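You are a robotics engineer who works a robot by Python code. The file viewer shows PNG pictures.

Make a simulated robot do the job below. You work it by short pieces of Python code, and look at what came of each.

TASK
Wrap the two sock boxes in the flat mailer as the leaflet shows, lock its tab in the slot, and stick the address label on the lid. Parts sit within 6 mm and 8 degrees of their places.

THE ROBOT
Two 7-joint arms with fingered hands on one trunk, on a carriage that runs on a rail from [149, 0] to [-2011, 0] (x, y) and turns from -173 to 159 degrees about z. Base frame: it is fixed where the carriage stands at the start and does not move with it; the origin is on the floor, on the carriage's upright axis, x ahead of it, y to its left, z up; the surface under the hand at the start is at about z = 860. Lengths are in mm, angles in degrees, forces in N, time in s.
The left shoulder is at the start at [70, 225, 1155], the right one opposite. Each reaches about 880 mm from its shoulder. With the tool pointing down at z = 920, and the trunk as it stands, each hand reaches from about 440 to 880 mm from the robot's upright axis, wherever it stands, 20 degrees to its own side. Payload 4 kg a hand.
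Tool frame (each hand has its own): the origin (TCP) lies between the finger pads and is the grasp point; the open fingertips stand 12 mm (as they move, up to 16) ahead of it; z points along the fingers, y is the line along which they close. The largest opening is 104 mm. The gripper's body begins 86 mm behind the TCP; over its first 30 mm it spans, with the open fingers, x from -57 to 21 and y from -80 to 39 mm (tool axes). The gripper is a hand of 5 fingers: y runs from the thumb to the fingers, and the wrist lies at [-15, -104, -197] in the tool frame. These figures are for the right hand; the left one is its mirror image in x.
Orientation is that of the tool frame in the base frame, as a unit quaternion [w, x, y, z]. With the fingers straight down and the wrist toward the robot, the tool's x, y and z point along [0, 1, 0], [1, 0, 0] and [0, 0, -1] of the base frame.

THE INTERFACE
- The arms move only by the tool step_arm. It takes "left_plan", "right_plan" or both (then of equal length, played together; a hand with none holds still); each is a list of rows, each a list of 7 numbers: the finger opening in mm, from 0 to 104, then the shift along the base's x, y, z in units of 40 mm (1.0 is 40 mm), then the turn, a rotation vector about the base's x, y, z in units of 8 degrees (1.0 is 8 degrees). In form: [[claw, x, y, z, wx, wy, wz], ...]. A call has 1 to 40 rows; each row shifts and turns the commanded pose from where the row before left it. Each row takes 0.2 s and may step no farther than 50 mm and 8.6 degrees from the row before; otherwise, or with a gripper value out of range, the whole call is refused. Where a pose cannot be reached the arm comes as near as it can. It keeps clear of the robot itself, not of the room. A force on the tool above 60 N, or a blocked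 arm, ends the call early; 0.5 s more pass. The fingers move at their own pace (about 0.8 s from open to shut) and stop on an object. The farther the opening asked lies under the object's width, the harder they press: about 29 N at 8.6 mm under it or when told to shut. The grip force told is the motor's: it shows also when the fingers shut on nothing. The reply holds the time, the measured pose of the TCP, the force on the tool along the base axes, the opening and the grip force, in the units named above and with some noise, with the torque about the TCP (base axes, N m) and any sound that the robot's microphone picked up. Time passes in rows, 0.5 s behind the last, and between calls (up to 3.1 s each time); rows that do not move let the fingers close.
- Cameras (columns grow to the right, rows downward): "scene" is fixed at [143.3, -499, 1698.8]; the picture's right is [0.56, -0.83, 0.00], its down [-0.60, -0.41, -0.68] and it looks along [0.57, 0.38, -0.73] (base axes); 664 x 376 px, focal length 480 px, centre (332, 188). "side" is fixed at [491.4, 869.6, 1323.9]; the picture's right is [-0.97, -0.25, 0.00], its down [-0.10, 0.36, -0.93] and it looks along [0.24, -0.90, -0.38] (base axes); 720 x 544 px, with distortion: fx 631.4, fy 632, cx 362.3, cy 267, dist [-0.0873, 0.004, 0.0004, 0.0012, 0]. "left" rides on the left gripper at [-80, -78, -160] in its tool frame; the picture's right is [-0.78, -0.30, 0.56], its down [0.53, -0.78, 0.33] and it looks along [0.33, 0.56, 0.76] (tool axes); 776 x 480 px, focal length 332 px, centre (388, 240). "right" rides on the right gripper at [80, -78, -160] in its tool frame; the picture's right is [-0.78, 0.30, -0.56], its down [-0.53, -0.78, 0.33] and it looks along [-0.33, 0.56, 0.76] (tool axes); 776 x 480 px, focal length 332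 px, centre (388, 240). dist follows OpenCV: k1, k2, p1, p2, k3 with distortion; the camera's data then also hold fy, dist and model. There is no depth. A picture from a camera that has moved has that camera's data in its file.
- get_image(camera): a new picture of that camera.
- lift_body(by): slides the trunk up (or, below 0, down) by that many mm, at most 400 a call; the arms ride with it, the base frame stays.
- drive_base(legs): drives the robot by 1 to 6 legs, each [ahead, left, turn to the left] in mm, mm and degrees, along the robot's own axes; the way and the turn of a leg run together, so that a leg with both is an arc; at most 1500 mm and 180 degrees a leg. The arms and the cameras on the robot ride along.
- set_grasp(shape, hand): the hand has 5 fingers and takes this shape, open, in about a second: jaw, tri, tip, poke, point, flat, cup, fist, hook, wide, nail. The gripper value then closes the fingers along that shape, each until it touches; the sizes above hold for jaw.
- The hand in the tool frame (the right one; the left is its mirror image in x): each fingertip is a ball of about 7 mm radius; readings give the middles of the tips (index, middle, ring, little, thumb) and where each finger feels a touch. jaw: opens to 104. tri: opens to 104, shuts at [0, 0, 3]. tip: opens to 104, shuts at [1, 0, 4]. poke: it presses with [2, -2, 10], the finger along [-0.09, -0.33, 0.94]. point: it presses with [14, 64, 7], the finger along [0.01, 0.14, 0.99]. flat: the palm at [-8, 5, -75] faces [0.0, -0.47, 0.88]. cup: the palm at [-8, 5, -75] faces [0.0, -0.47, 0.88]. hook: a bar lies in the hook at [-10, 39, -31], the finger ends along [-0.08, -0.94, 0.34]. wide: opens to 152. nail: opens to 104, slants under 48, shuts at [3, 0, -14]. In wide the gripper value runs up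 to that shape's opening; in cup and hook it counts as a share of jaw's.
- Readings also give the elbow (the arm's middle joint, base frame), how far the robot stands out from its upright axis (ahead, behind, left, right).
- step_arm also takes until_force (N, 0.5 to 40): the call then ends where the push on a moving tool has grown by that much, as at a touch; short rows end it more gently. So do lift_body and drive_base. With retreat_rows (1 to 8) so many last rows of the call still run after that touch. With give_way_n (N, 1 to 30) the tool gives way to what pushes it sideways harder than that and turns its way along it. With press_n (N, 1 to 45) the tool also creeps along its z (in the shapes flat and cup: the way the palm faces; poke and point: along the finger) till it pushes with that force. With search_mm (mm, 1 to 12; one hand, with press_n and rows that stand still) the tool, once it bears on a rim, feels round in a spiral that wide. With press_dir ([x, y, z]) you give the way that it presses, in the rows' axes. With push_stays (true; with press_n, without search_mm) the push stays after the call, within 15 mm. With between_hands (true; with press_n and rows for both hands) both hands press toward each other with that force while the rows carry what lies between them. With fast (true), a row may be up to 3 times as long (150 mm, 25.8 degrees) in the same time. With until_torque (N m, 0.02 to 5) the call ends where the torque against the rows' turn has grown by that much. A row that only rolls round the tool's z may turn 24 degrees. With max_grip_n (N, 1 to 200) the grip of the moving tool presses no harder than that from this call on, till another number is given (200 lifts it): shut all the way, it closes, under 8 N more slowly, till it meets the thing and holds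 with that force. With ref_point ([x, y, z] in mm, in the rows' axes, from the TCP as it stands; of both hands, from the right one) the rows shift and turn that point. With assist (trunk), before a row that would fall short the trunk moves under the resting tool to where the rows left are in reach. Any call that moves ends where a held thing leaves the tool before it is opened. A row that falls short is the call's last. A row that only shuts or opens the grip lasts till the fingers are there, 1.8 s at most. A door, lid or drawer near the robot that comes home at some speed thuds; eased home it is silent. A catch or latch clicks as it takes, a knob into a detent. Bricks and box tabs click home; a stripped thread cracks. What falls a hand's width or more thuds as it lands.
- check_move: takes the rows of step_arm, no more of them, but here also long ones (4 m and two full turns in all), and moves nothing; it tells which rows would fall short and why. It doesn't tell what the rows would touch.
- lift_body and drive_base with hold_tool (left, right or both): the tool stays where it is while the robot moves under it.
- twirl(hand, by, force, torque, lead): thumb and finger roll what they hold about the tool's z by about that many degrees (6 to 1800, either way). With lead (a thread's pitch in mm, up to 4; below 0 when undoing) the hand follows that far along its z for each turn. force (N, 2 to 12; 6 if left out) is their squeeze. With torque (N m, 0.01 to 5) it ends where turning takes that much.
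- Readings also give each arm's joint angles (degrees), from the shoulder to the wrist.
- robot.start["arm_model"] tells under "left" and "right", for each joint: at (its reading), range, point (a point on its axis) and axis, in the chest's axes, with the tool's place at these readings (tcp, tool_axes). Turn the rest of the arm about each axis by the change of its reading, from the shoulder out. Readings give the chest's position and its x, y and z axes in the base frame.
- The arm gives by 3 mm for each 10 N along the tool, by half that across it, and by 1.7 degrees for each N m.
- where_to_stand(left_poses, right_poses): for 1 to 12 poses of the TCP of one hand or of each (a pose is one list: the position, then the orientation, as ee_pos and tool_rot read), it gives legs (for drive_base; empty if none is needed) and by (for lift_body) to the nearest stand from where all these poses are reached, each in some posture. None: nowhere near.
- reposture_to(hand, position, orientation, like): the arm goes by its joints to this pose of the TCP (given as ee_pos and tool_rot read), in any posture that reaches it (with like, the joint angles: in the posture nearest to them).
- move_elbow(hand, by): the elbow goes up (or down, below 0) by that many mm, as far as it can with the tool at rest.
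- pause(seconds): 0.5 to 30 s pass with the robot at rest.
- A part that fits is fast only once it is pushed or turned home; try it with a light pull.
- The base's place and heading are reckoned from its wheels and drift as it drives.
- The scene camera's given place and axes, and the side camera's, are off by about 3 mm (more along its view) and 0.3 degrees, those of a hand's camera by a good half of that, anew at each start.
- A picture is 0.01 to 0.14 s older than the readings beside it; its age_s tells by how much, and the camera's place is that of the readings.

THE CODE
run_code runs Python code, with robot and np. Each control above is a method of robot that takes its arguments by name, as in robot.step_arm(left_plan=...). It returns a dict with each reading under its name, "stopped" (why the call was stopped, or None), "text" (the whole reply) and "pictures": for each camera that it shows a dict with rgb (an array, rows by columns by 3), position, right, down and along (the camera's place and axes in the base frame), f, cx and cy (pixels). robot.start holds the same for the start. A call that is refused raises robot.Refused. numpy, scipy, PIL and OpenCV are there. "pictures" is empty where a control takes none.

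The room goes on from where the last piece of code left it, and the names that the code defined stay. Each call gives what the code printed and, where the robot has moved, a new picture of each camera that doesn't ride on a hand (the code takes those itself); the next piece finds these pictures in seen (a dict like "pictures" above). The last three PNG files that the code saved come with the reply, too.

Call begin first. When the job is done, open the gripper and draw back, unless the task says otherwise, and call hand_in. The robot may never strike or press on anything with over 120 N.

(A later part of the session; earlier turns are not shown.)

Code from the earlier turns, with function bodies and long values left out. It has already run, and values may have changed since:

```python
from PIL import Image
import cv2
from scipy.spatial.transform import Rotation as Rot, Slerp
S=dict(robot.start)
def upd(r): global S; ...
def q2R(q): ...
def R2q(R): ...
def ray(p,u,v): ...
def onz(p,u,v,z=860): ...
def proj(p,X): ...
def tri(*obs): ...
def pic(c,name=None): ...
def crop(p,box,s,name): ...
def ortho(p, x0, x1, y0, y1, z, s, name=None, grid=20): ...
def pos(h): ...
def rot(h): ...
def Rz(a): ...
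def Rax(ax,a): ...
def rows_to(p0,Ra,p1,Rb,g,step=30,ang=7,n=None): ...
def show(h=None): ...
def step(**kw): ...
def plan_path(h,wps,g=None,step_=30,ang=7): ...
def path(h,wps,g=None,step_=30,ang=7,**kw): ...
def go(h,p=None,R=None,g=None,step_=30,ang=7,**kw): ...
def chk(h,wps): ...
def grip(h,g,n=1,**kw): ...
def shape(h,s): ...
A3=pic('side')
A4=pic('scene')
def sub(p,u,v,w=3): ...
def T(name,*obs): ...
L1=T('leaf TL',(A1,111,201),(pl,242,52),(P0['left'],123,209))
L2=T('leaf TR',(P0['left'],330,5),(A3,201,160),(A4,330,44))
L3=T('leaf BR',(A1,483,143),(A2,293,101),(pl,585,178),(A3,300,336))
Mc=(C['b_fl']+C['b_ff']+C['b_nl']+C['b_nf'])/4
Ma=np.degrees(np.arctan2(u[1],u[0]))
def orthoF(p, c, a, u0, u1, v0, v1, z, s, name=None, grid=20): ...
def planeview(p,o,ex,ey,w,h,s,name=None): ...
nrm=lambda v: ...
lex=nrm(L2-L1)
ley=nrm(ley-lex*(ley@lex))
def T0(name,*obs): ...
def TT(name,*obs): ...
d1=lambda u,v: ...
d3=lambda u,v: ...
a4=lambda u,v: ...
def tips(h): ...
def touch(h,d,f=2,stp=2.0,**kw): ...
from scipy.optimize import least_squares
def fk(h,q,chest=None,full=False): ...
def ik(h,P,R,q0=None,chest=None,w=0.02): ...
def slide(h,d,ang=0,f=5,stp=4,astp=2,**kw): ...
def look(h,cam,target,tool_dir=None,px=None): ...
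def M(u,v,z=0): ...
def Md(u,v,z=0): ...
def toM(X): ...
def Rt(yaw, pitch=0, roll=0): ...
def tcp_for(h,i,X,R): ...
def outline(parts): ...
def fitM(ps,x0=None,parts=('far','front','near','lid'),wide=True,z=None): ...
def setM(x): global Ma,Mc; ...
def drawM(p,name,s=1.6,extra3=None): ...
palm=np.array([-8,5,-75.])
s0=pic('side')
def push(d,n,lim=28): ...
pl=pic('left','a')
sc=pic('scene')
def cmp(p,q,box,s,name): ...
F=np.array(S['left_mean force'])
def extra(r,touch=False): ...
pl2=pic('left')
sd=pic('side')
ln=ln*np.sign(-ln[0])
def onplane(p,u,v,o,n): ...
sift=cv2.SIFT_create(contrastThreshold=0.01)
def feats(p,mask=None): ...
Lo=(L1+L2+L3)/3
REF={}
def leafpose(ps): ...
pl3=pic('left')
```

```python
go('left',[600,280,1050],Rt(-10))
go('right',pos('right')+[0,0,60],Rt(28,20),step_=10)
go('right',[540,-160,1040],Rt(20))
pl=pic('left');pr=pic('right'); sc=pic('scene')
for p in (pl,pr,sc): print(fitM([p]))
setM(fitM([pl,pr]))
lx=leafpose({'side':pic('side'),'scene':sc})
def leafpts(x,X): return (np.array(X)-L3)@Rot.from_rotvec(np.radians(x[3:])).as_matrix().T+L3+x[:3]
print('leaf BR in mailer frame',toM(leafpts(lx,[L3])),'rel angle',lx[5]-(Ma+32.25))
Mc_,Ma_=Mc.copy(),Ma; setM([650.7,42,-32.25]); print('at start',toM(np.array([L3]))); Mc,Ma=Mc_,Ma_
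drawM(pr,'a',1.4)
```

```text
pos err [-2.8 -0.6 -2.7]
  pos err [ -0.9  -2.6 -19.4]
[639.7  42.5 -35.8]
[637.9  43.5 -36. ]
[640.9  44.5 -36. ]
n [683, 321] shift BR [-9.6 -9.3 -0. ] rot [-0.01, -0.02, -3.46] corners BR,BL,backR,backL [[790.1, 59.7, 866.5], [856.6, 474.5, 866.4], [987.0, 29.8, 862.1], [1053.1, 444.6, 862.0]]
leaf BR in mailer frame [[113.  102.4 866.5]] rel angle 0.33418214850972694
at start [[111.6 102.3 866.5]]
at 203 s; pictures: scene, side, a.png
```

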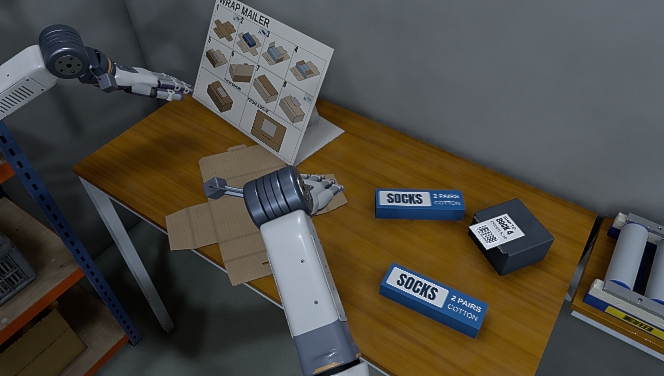

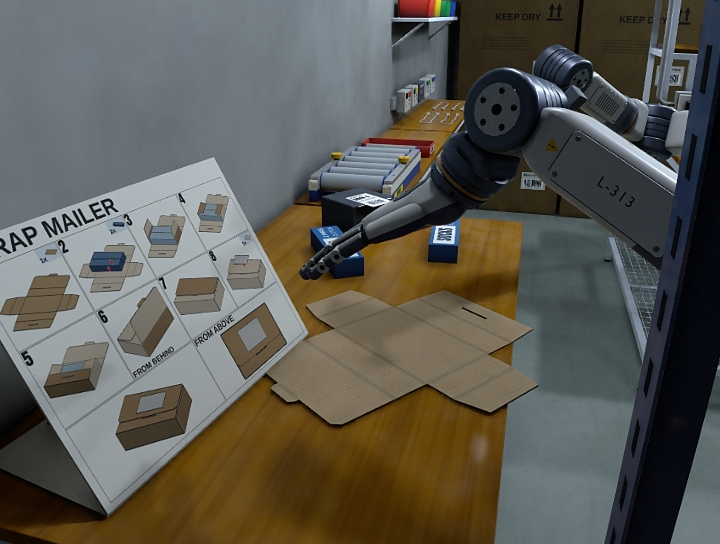

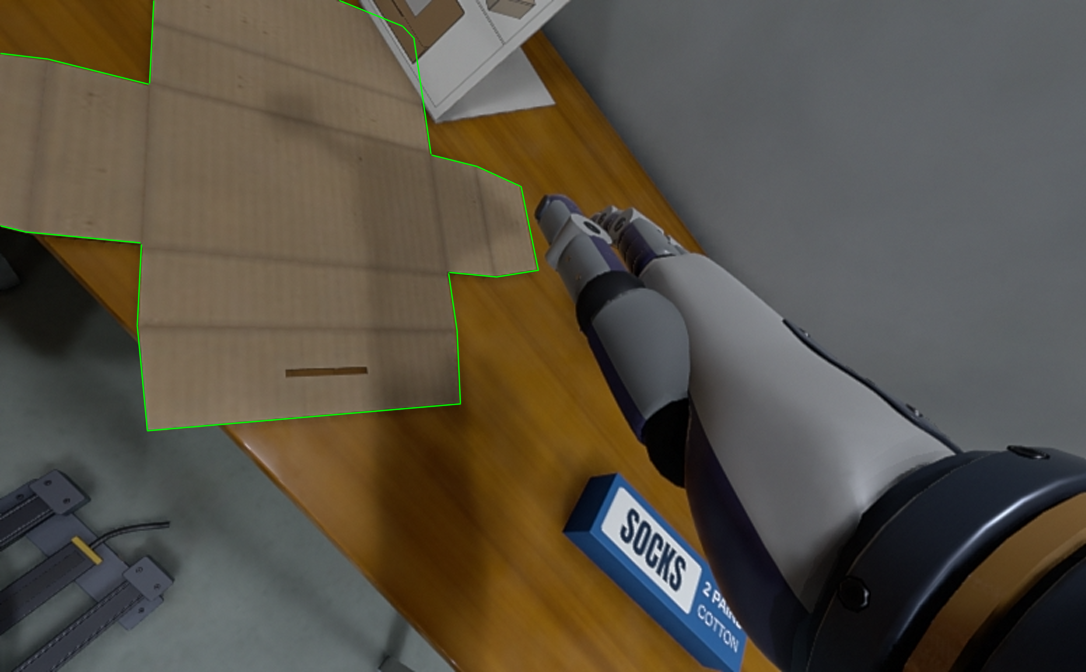

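```python
Rf=Rt(-10,27)
Pp=M(15,-143,863)-Rf@palm
print(Pp,ik('right',Pp,Rf))
path('right',[(Pp+[0,0,120],Rf),(Pp+[0,0,35],Rf)],step_=20,ang=5)
r=step(right_plan=[[104,0,0,-3/40,0,0,0]]*8)
r=step(right_plan=[[104,0,0,0,0,0,0]]*14,press_n=35,press_dir=[0,0,-1],push_stays=True)
show('right'); print(toM(tips('right')), pos('right')+rot('right')@palm, S['right_mean force'])
Rl=Rt(-12,8)
Pl=tcp_for('left',1,[783,86,886],Rl); print(Pl,ik('left',Pl,Rl), 'cam',Pl+Rl@np.array([-80,-78,-160]),'rcam',pos('right')+rot('right')@np.array([80,-78,-160]))
chk('left',[(Pl+[-30,0,60],Rl),(Pl+[-10,0,0],Rl),(Pl+[60,0,0],Rl)])
```

```text
[597.  -78.3 793.9] (array([ 35.2,  15.4, -53.4,  87.5, -20.9, -67.5,  68.6]), np.float64(0.0010954857824102219), np.float64(38.35413163842324))
right pos [598.5 -75.6 801.3] F [0.6, -2.8, 34.5] T [0.58, 0.34, 0.11] gap 0.0 gf 0.1 J [52.0, 22.6, -77.7, 87.4, -9.6, -71.0, 88.6]
[[  99.2  -80.3  868.9]
 [ 119.3  -94.3  866.6]
 [ 119.4 -117.   866.8]
 [ 108.5 -149.4  867.4]
 [  44.3  -72.9  871. ]] [566.4 -80.4 869.6] [0.26, -3.12, 28.29]
[680.8  97.  852.4] (array([ 65.1,  20.1, -66.2,  64. ,  39.6, -52.9,  34. ]), np.float64(0.0004188662034288348), np.float64(43.061460483990786)) cam [ 566.9   39.4 1000. ] rcam [469.5  24.3 908.4]
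every row is in reach
left fingertips at the last pose, as now bent (base frame): [[831.0, 64.0, 888.0], [846.0, 84.0, 884.0], [841.0, 107.0, 888.0], [823.0, 134.0, 897.0], [784.0, 46.0, 905.0]]
at 211 s; pictures: scene, side
```

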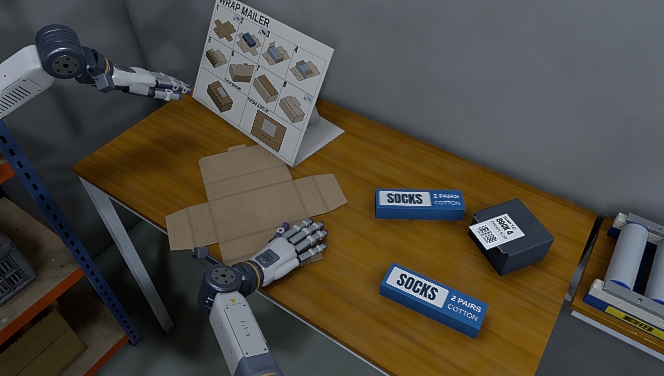

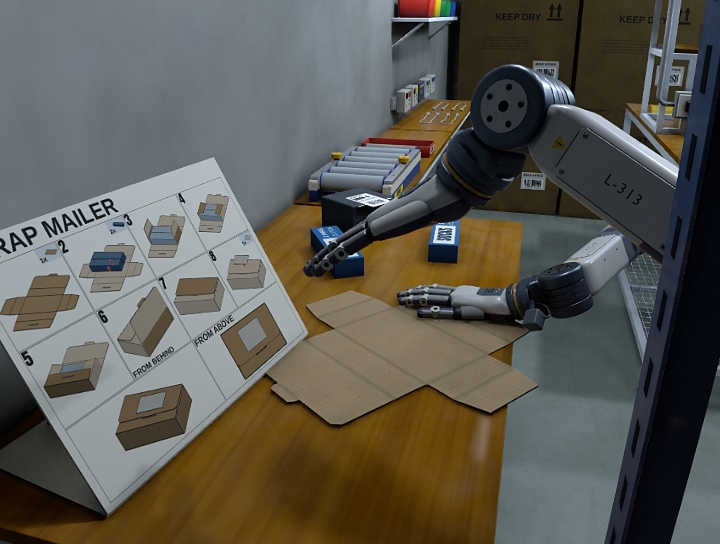

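```python
path('left',[(Pl+[-30,0,70],Rl),(Pl+[-4,0,0],Rl)],step_=20,ang=5)
touch('left',[22,-3,0],2,1.5)
def state():
    global lx
    sc=pic('scene'); sd=pic('side'); lx=leafpose({'side':sd,'scene':sc}); pl=pic('left')
    x=fitM([sc,pl,sd],parts=('far','near','lid'),wide=False); setM(x)
    print('mailer',x,'leaf BR in mailer frame',toM(leafpts(lx,[L3]))[0],'rel angle',round(lx[5]-(Ma+32.25),2))
    return sc,sd,pl
push([3,-1.5,-1],8,30)
sc,sd,pl=state(); drawM(pl,'a',1.2)
```

```text
> stopped in row 11 (left hand): the force on the tool changed by as much as was asked; the commanded pose now lies on the row's line, as far along as the tool got
touch: stopped in row 11 (left hand): the force on the tool changed by as much as was asked; the commanded pose now lies on the row's line, as far along as the tool got [694.3  93.4 851.9] F [-2.0, 1.4, 0.0]
[696.2  91.4 852.9] [-6.17, 1.33, 3.65] [598.  -75.7 800.6] [3.15, -2.69, 33.92]
[697.6  90.2 852.6] [-11.23, 2.94, 5.05] [598.7 -75.6 799.9] [4.3, -2.93, 33.45]
[700.4  89.3 853.8] [-16.06, 3.51, 7.21] [599.5 -76.5 800.6] [7.54, -1.8, 33.51]
[702.   88.  851.1] [-17.16, 2.79, 6.51] [599.  -75.  800.1] [9.43, -0.49, 33.54]
[706.2  85.  851. ] [-19.78, 2.62, 7.45] [599.3 -75.1 800.1] [11.39, 0.18, 32.95]
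[707.1  83.  853.2] [-27.53, 4.68, 10.41] [599.1 -77.  799.5] [15.17, -0.43, 33.51]
[707.7  82.2 854.3] [-34.71, 6.99, 12.11] [598.9 -76.5 799.1] [15.37, -1.11, 33.05]
n [623, 260] shift BR [ -2.1 -17.2   9.4] rot [0.45, 2.75, -5.54] corners BR,BL,backR,backL [[797.6, 51.7, 875.9], [879.2, 463.8, 876.2], [992.8, 14.8, 861.7], [1074.0, 426.8, 862.0]]
mailer [651.3  41.6 -36.5] leaf BR in mailer frame [111.6  95.2 875.9] rel angle -1.27
at 227 s; pictures: scene, side, a.png
```

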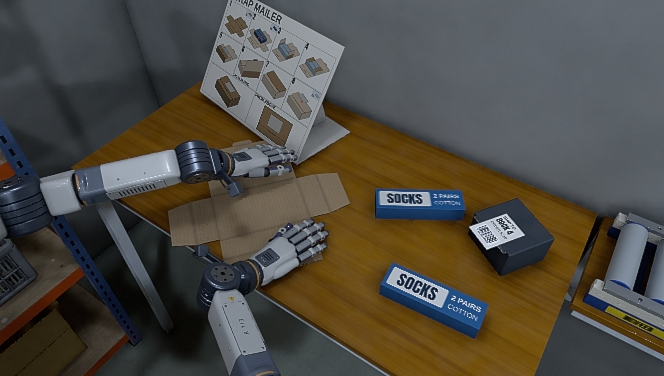

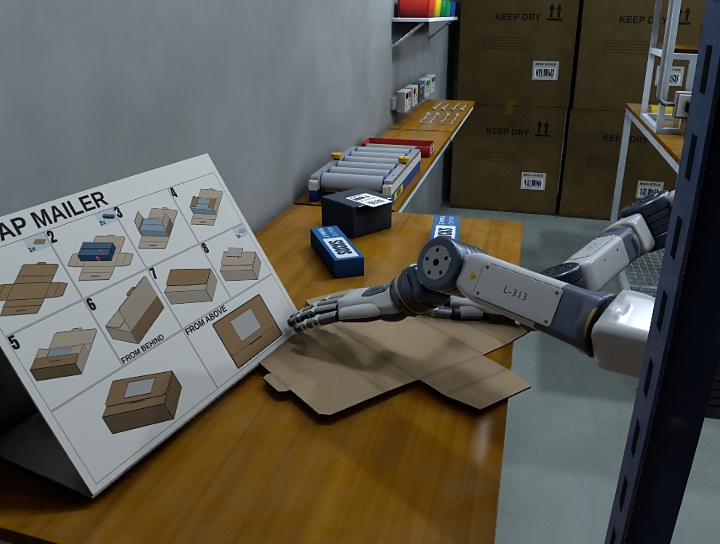

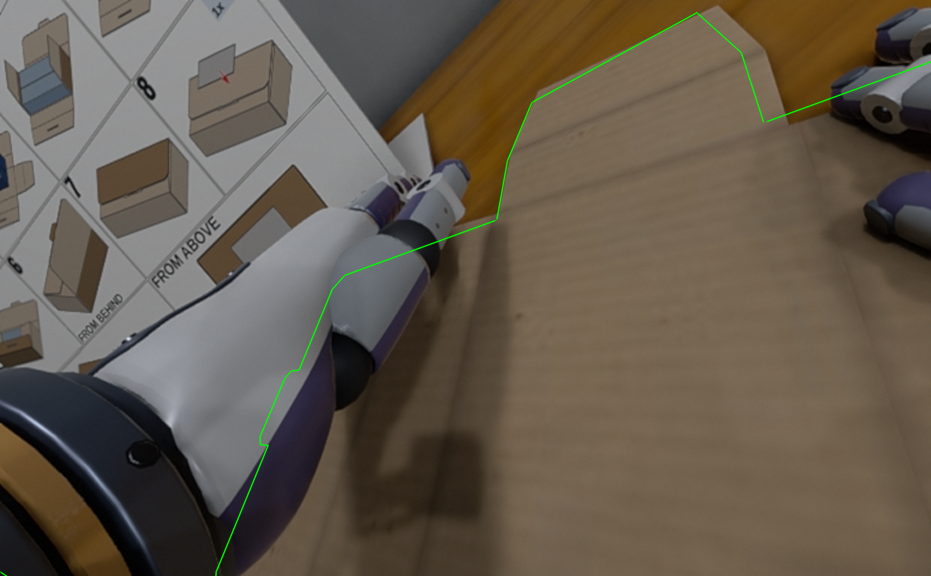

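```python
r=upd(robot.pause(seconds=2)); print(pos('left'),S['left_mean force'],pos('right'),S['right_mean force'],S['right_wrist_torque'])
push([2.5,0,-0.5],4,42)
sc,sd,pl=state()
r=upd(robot.pause(seconds=2)); print(pos('left'),S['left_mean force'],pos('right'),S['right_mean force'],S['right_wrist_torque'])
crop(sd,(200,270,440,440),5,'a')
```

```text
[706.9  83.5 852.1] [-35.65, 7.82, 10.51] [600.3 -77.4 799.5] [14.9, -1.27, 34.1] [0.63, 0.89, -0.55]
[709.1  81.2 852.5] [-40.89, 8.69, 10.7] [600.3 -77.6 799.6] [16.26, -1.45, 33.34]
n [597, 281] shift BR [ -2.  -17.3   9.7] rot [0.47, 2.87, -5.51] corners BR,BL,backR,backL [[797.7, 51.7, 876.2], [879.0, 463.8, 876.6], [992.9, 14.8, 861.6], [1073.9, 427.0, 862.0]]
mailer [651.1  41.1 -36.6] leaf BR in mailer frame [111.4  95.8 876.2] rel angle -1.19
[709.1  81.3 852.4] [-40.64, 8.84, 10.68] [600.3 -77.6 799.6] [16.1, -1.28, 33.65] [0.6, 0.85, -0.54]
at 232 s; pictures: scene, side, a.png
```

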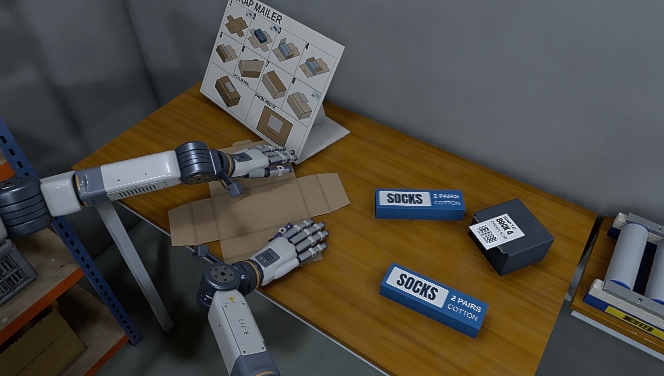

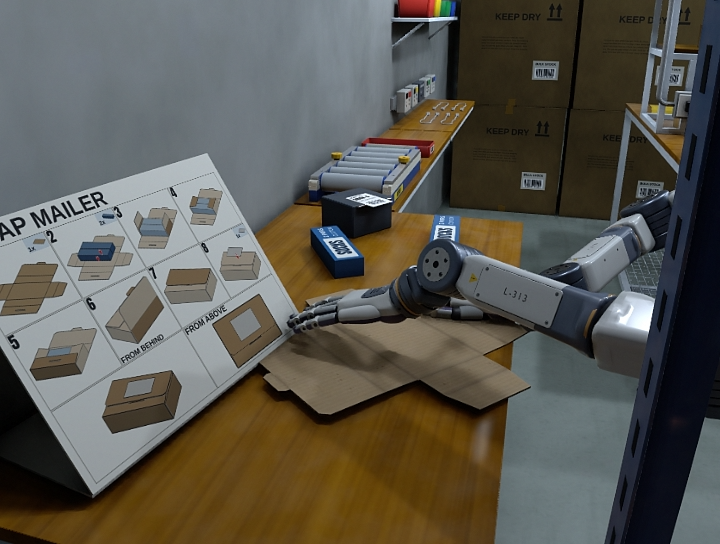

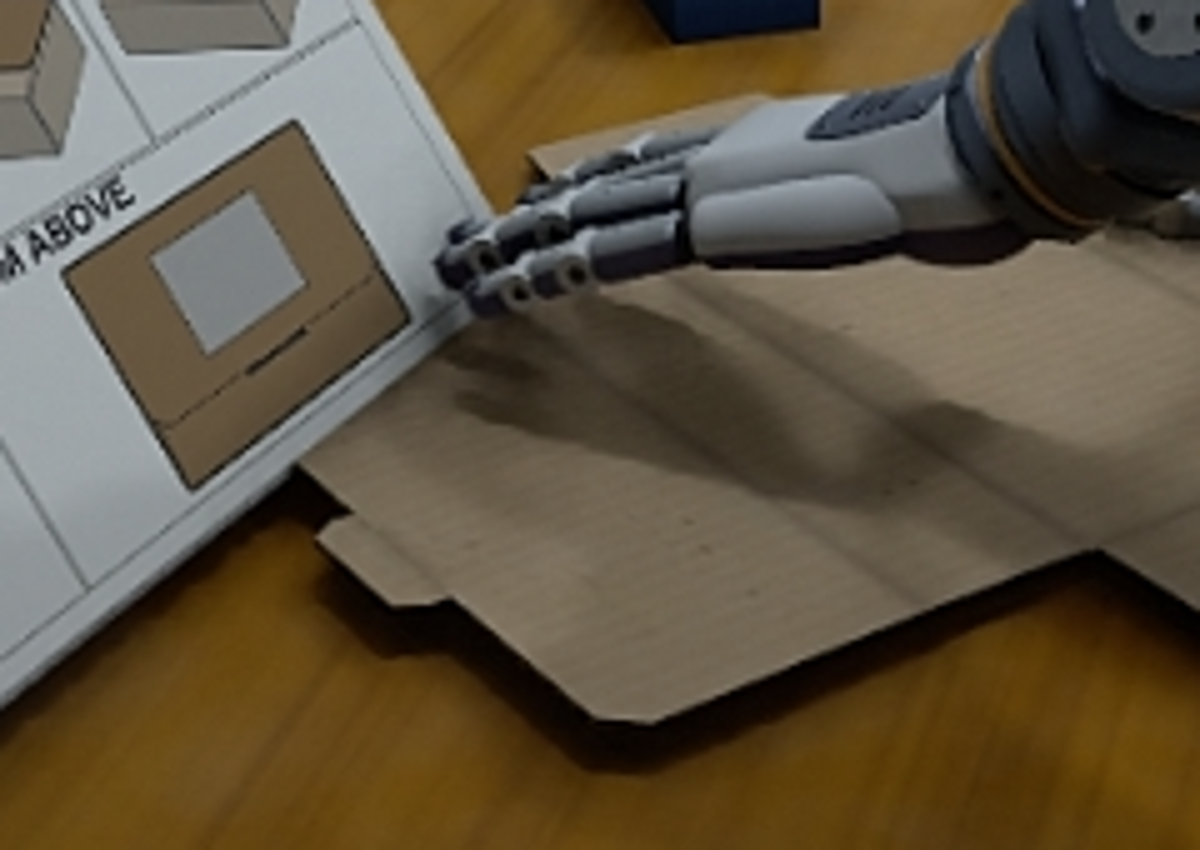

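```python
r=step(left_plan=[[104,-3/40,1/40,0.5/40,0,0,0]]*8+[[104,-10/40,0,5/40,0,0,0]]*2+[[104,0,0,0,0,0,0]]*2); show()
go('left',[600,280,1050],Rt(-10))
r=step(right_plan=[[104,0,0,5/40,0,0,0]]*6+[[104,0,0,15/40,0,0,0]]*4)
go('right',[540,-160,1040],Rt(20))
pl=pic('left');pr=pic('right'); sc=pic('scene'); sd=pic('side')
setM(fitM([pl,pr]))
lx=leafpose({'side':sd,'scene':sc})
print(Mc,Ma,'leaf BR in mailer frame',toM(leafpts(lx,[L3])),'rel angle',lx[5]-(Ma+32.25))
drawM(pl,'a',1.4)
```

```text
left pos [673.9  91.1 857.5] F [0.5, 0.2, 0.2] T [0.01, 0.01, 0.01] gap 96.2 gf 0.0 J [65.5, 20.7, -66.9, 66.7, 39.2, -54.3, 36.1]
right pos [600.4 -77.  800.9] F [3.9, -1.9, 36.9] T [0.75, 0.36, -0.34] gap 0.2 gf 0.0 J [51.8, 22.2, -77.2, 87.0, -9.8, -71.5, 88.9]
  pos err [-1.5  2.3 -2.9]
n [611, 311] shift BR [ -4.8 -15.4  -0.1] rot [0.01, -0.02, -5.77] corners BR,BL,backR,backL [[794.8, 53.5, 866.4], [878.0, 465.3, 866.5], [990.4, 15.7, 861.9], [1073.2, 427.5, 862.0]]
[642.6  44.5 864. ] -38.47103449333668 leaf BR in mailer frame [[113.6 101.7 866.4]] rel angle 0.45062997101629243
at 242 s; pictures: scene, side, a.png
```

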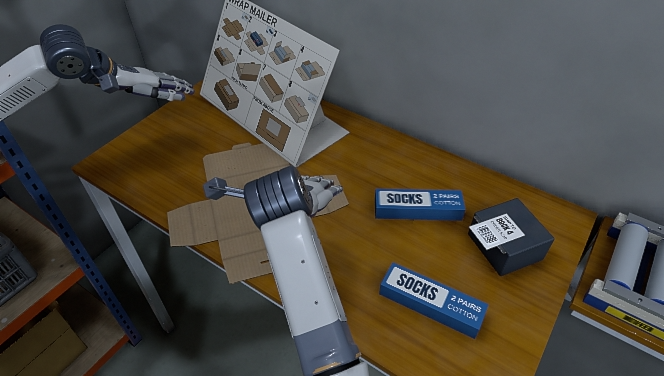

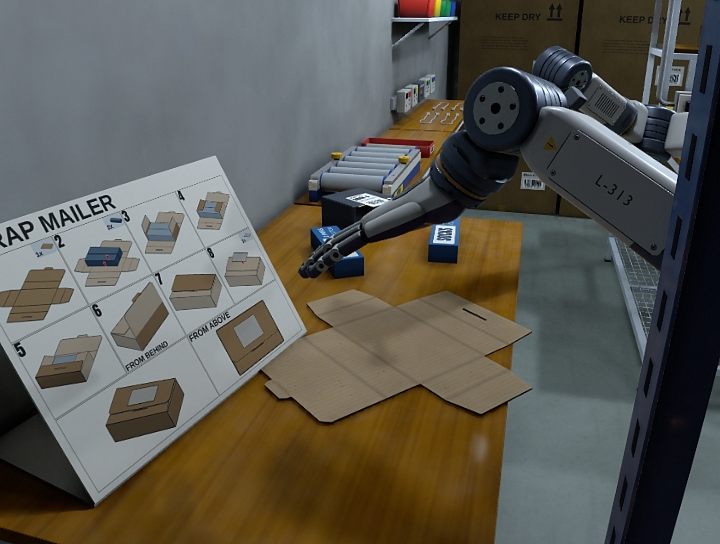

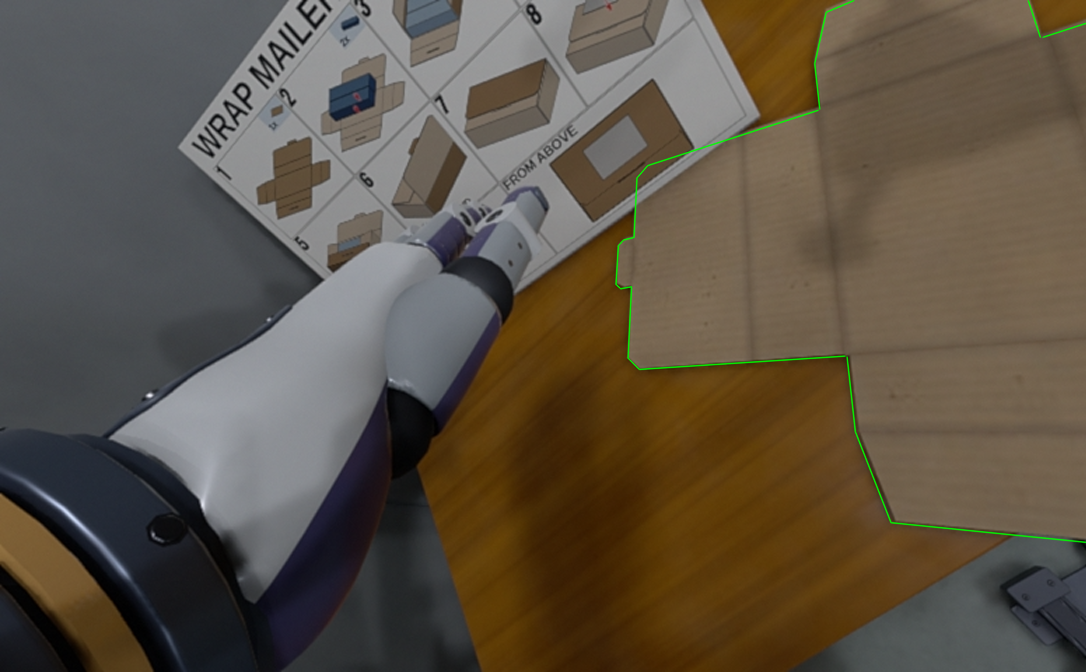

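```python
Rl=Rt(-10,10)
tipP=M(-45,185,870); print(tipP)
Pl=tcp_for('left',1,tipP,Rl); print(Pl,ik('left',Pl,Rl))
path('left',[(Pl+[0,0,60],Rl),(Pl+[0,0,12],Rl)],step_=20,ang=5)
r=step(left_plan=[[104,0,0,-3/40,0,0,0]]*5)
r=step(left_plan=[[104,0,0,0,0,0,0]]*8,press_n=12,press_dir=[0,0,-1]); extra(r,True)
print(toM(tips('left')))
slide('left',[-70,-10,0],3,12,stp=5,press_dir=[0,0,-1])
sc=pic('scene'); sd=pic('side'); lx=leafpose({'side':sd,'scene':sc})
```

```text
[722.5 217.4 870. ]
[621.4 223.9 832.1] (array([ 51.6,  40.6, -56.5,  85.3,  37.8, -51.6,  33.1]), np.float64(0.0002284703064609685), np.float64(58.665757126953466))
   > left_touch: [[-12.4, 96.1, -19.5], [11.2, 106.9, -16.9], [32.7, 95.9, -20.1], -, -]
[[-46.  155.7 868.1]
 [-47.  181.1 867.2]
 [-65.8 195.6 868.8]
 [-98.8 203.9 873.9]
 [-71.5 109.8 880.8]]
left pos [551.9 213.1 825.6] F [6.6, -0.4, 13.6] T [-0.03, -1.03, 0.05] gap 0.0 gf 0.0 J [46.0, 48.5, -59.8, 103.4, 25.5, -54.9, 51.7]
n [682, 265] shift BR [-68.1 -19.    3.3] rot [0.15, 0.97, -5.3] corners BR,BL,backR,backL [[731.5, 50.0, 869.8], [811.3, 462.4, 869.8], [927.3, 13.8, 861.9], [1006.7, 426.2, 861.9]]
at 254 s; pictures: scene, side
```

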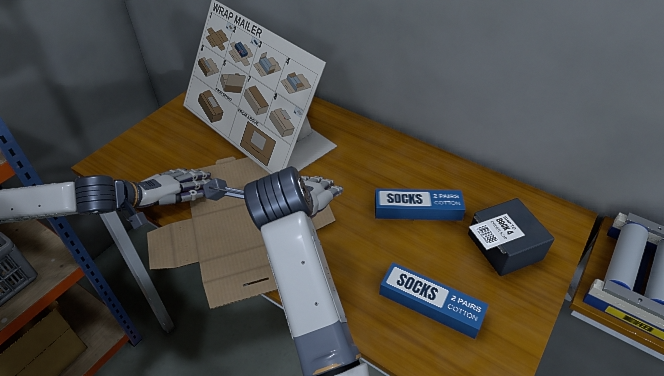

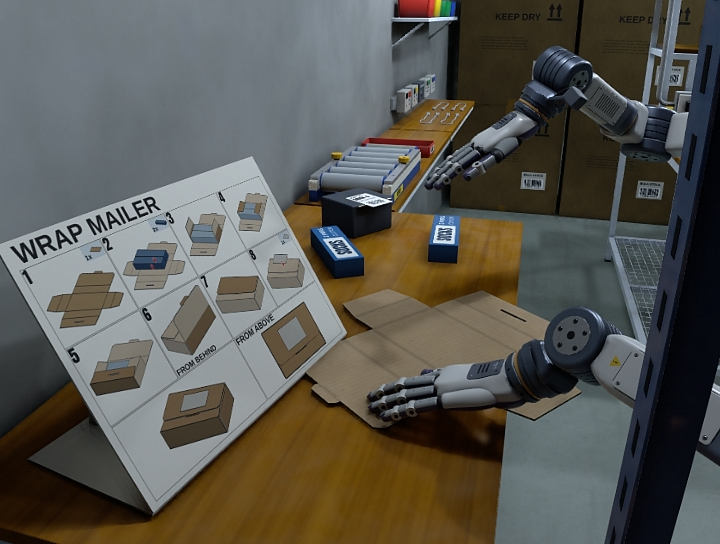

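```python
def lp():
    global lx
    lx=leafpose({'side':pic('side'),'scene':pic('scene')}); return lx
r=upd(robot.pause(seconds=1)); print(S['left_mean force']); lp()
for k in range(3):
    r=step(left_plan=[[104,1.2/40,0,0,0,0,0]]+[[104,0,0,0,0,0,0]]*3); print(S['left_mean force']); lp()
r=step(left_plan=[[104,0,0,4/40,0,0,0]]*6+[[104,0,0,0,0,0,0]]*2); print(S['left_mean force']); lp()
```

```text
[3.64, 0.8, 12.98]
n [686, 276] shift BR [-68.2 -19.    3.9] rot [0.16, 1.14, -5.31] corners BR,BL,backR,backL [[731.4, 50.0, 870.4], [811.3, 462.4, 870.4], [927.1, 13.7, 861.9], [1006.6, 426.2, 861.9]]
[1.5, 0.4, 12.27]
n [687, 288] shift BR [-68.2 -19.    4.2] rot [0.2, 1.27, -5.32] corners BR,BL,backR,backL [[731.5, 50.0, 870.7], [811.4, 462.4, 870.8], [927.1, 13.8, 861.8], [1006.7, 426.2, 861.9]]
[-0.01, 0.35, 13.25]
n [701, 267] shift BR [-68.1 -19.    4.3] rot [0.2, 1.29, -5.31] corners BR,BL,backR,backL [[731.6, 50.0, 870.8], [811.4, 462.4, 870.9], [927.2, 13.7, 861.8], [1006.7, 426.2, 861.9]]
[-0.93, 0.27, 13.17]
n [653, 282] shift BR [-68.  -19.1   4.4] rot [0.18, 1.29, -5.31] corners BR,BL,backR,backL [[731.7, 49.9, 870.9], [811.6, 462.3, 870.9], [927.3, 13.6, 861.9], [1006.9, 426.0, 861.9]]
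[0.55, 0.11, 2.1]
n [690, 283] shift BR [-70.3 -18.6   4.6] rot [0.22, 1.37, -5.36] corners BR,BL,backR,backL [[729.4, 50.4, 871.1], [809.6, 462.7, 871.3], [925.0, 14.0, 861.8], [1004.9, 426.3, 861.9]]
at 260 s; pictures: scene, side
```

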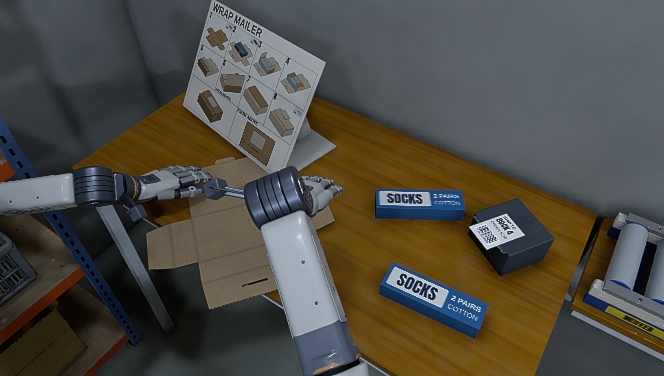

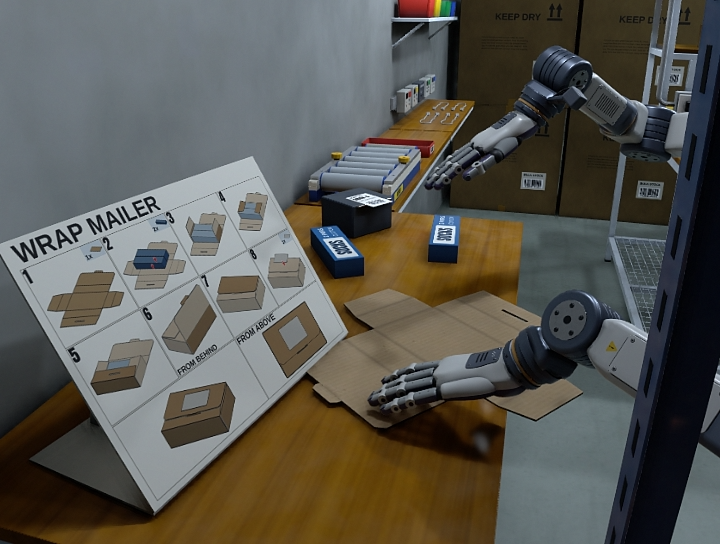

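```python
r=step(left_plan=[[104,0,0,10/40,0,0,0]]*4+[[104,0,0,0,0,0,0]]*2); lp()
for k in range(2):
    upd(robot.pause(seconds=4)); lp()
go('left',[470,250,1020],Rt(-5))
shape('right','fist')
for bx,hd in ((100,0),(140,0)):
    ch=(np.array([bx,0,1155.]),Rz(hd))
    for P,yaw,pit in [([900,-70,925],60,30),([880,-60,925],65,35),([900,-90,925],55,25)]:
        R=Rt(yaw,pit); q,e,m=ik('right',np.array(P,float),R,[70,30,-60,70,60,-50,0],chest=ch); cam=P+R@np.array([80,-78,-160])
        pc=dict(position=cam,right=R@np.array([-0.78,0.30,-0.56]),down=R@np.array([-0.53,-0.78,0.33]),along=R@np.array([-0.33,0.56,0.76]),f=332,cx=388,cy=240)
        print(bx,q,round(e,1),round(m),'cam',cam,'wrist',P+R@np.array([-15,-104,-197]),proj(pc,[[780,150,866]]))
```

```text
n [661, 255] shift BR [-69.4 -18.7  -0. ] rot [0.01, -0.0, -5.45] corners BR,BL,backR,backL [[730.3, 50.2, 866.5], [811.1, 462.5, 866.6], [926.0, 13.5, 862.0], [1006.5, 425.7, 862.1]]
n [672, 263] shift BR [-69.5 -18.7   0. ] rot [0.01, 0.0, -5.47] corners BR,BL,backR,backL [[730.2, 50.2, 866.5], [811.2, 462.4, 866.6], [925.9, 13.5, 862.0], [1006.6, 425.6, 862.1]]
n [682, 278] shift BR [-69.4 -18.7  -0. ] rot [0.01, -0.01, -5.47] corners BR,BL,backR,backL [[730.3, 50.3, 866.5], [811.2, 462.4, 866.6], [926.0, 13.5, 862.0], [1006.6, 425.7, 862.1]]
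100 [ 72.2   5.1 -24.3  18.2  88.5 -59.8 -77.3] 0.0 16 cam [ 756.9 -157.8 1024.6] wrist [ 818.7 -240.8 1043.6] [[115. 103.]]
100 [ 67.3   6.9 -23.4  25.5  93.5 -63.2 -79.8] 0.0 23 cam [ 741.7 -167.3 1011.3] wrist [ 809.8 -246.  1026.7] [[162.4 140.3]]
100 [ 69.5  10.4 -35.1  30.4  88.1 -55.8 -62.6] 0.0 28 cam [ 755.1 -157.4 1037. ] wrist [ 810.5 -244.  1059.6] [[90.5 70.1]]
140 [ 60.4  15.2 -34.1  48.3  90.9 -56.  -59.7] 0.0 38 cam [ 756.9 -157.8 1024.6] wrist [ 818.7 -240.8 1043.6] [[115. 103.]]
140 [ 56.7  14.8 -29.4  50.8  94.7 -59.3 -66. ] 0.0 38 cam [ 741.7 -167.3 1011.3] wrist [ 809.8 -246.  1026.7] [[162.4 140.3]]
140 [ 61.3  19.  -39.4  53.3  86.1 -53.7 -48.6] 0.0 42 cam [ 755.1 -157.4 1037. ] wrist [ 810.5 -244.  1059.6] [[90.5 70.1]]
at 273 s; pictures: scene, side
```

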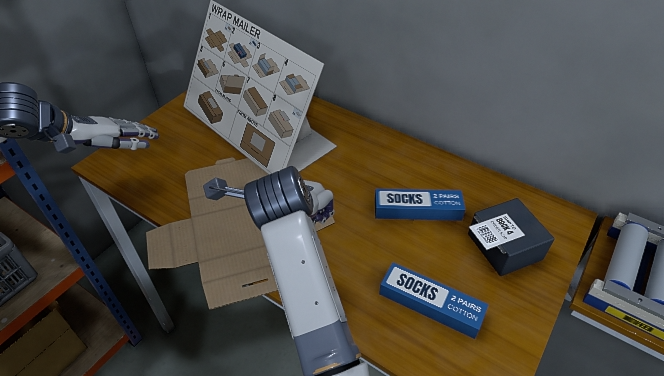

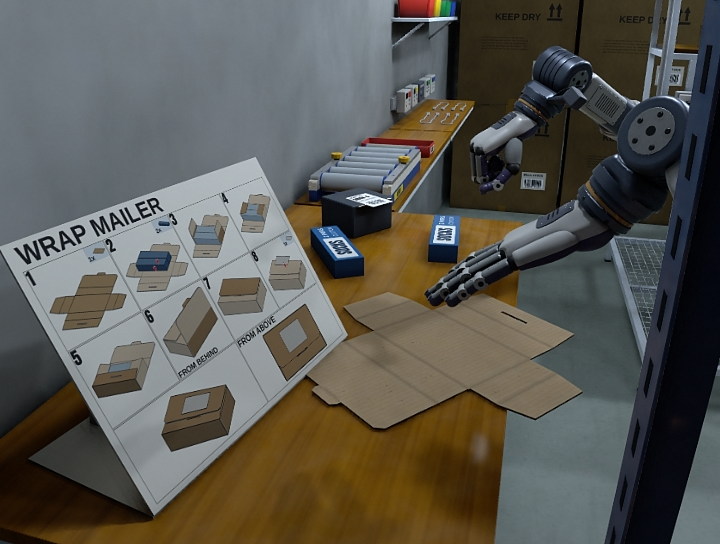

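```python
print(S['left_elbow'],S['stands out'])
go('right',[500,-200,1050],Rt(30,10))
r=upd(robot.drive_base(legs=[[190,0,0]])); extra(r); print(S['robot x, y, heading'],S['stands out'],S['chest position'])
show()
wp=[([800,-100,1020],Rt(55,25)),([890,-70,935],Rt(63,33))]
chk('right',wp)
```

```text
[184.8, 504.1, 1090.1] [658.0, 2161.0, 582.0, 517.0]
   > stops so far: 1
   > stopped in leg 1: the robot was blocked (the scanner: something stands in an arm's way); the commanded pose is now the measured one
[91.6, -3.7, 0.0] [657.0, 2321.0, 582.0, 579.0] [90.8, 0.3, 1156.6]
left pos [ 629.7  250.8 1019.2] F [-0.4, 0.1, 0.5] T [0.01, 0.01, -0.02] gap 96.1 gf 0.1 J [66.3, 57.6, -49.5, 117.7, 60.3, -88.2, 45.0]
right pos [ 658.8 -199.9 1050.5] F [0.1, 0.0, -0.3] T [0.01, 0.03, 0.01] gap 0.0 gf 0.0 J [70.2, 56.8, -52.4, 113.0, 70.5, -69.7, 21.9]
right hand would fall short: row 3 (row 3: the arm is stretched; short by 5.0 mm and 0.0 degrees; the last pose is in reach with the trunk moved by -50.0 mm; with assist the robot looks for a place from which the rows are in reach)
right fingertips at the last pose, as now bent (base frame): [[869.0, -98.0, 982.0], [883.0, -107.0, 980.0], [893.0, -118.0, 983.0], [903.0, -126.0, 986.0], [875.0, -56.0, 961.0]]
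at 279 s; pictures: scene, side
```

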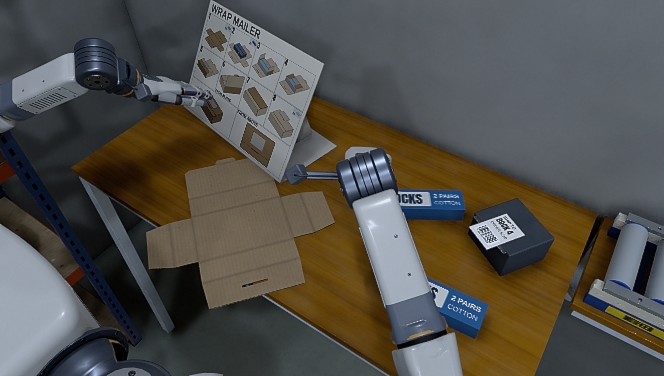

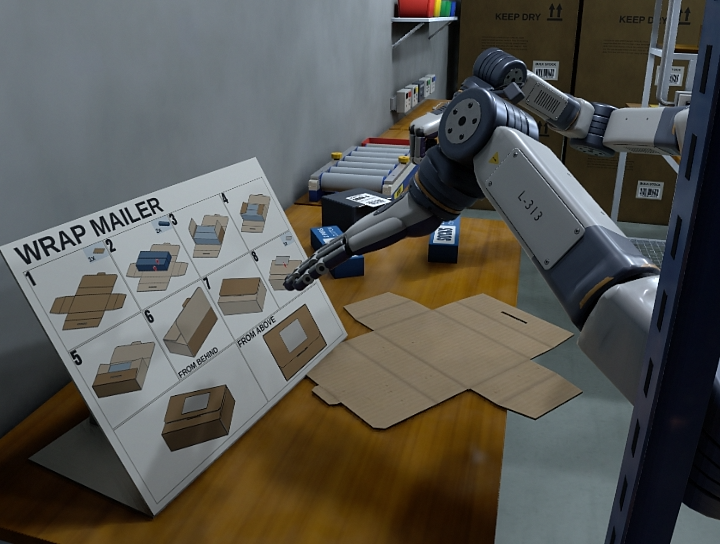

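```python
go('left',[610,190,1010],Rt(5))
r=upd(robot.move_elbow(hand='left',by=-70)); extra(r); print(S['left_elbow'],S['stands out']); show('left')
wp=[([790,-100,1020],Rt(55,25)),([875,-70,935],Rt(63,33))]
chk('right',wp)
path('right',wp,step_=20,ang=5); show('right')
pr=pic('right','a'); crop(pr,(40,40,300,260),5,'b')
```

```text
> stops so far: 1
   > stops so far: 1
[395.5, 423.7, 1012.0] [635.0, 2321.0, 501.0, 580.0]
left pos [ 609.1  189.9 1012.6] F [-0.4, -0.4, -0.3] T [-0.04, 0.01, 0.01] gap 96.1 gf 0.1 J [54.8, 37.6, -36.2, 123.3, 41.6, -111.7, 53.7]
every row is in reach
right fingertips at the last pose, as now bent (base frame): [[854.0, -98.0, 981.0], [867.0, -107.0, 979.0], [878.0, -118.0, 983.0], [888.0, -126.0, 986.0], [860.0, -56.0, 961.0]]
   > stops so far: 1
right pos [875.2 -69.9 935.1] F [-0.1, 0.6, -0.2] T [0.02, -0.02, -0.02] gap 0.0 gf 0.0 J [69.4, 10.9, -38.8, 28.0, 105.1, -58.5, -75.7]
at 285 s; pictures: scene, side, a.png, b.png
```

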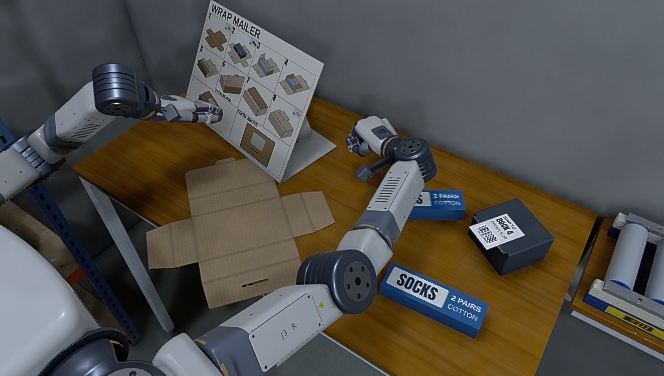

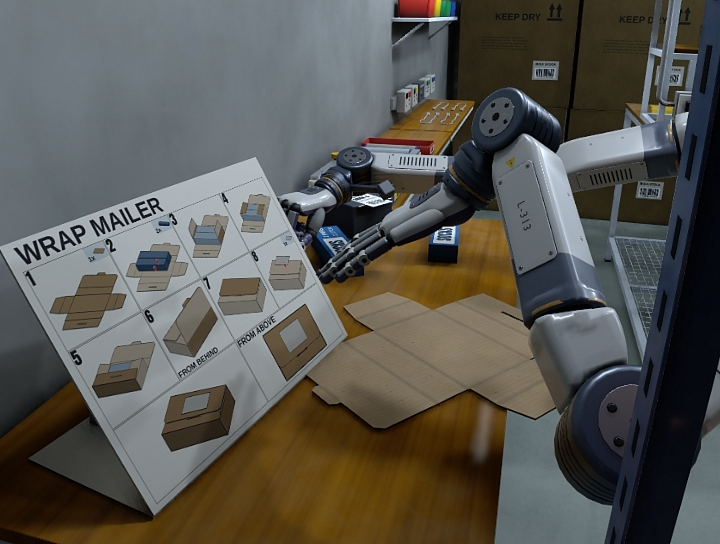

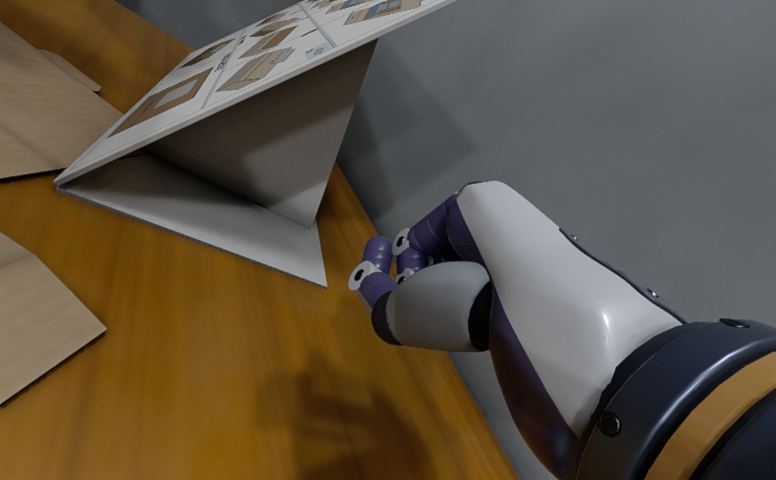

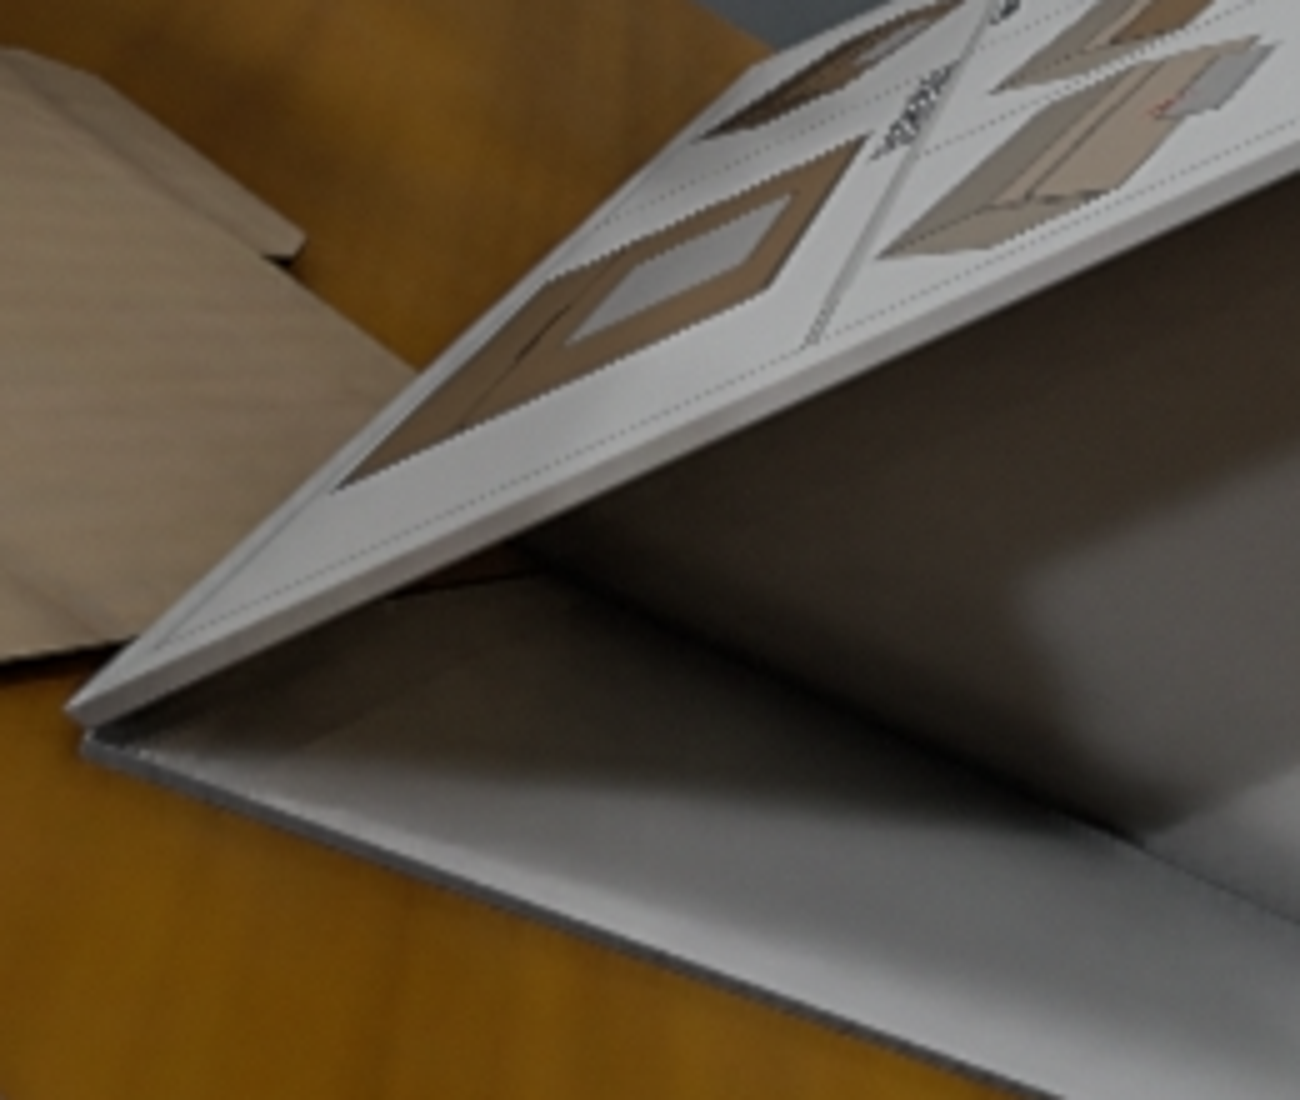

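```python
path('right',[([790,-120,1030],Rt(55,25)),([660,-400,1060],Rt(10,0))],step_=25,ang=6)
E1=pic('right','a'); E2=pic('side'); E3=pic('scene')
crop(E2,(295,180,475,290),7,'b')
crop(E1,(0,60,460,480),2.5,'a')
```

```text
> stops so far: 1
at 290 s; pictures: scene, side, b.png, a.png
```

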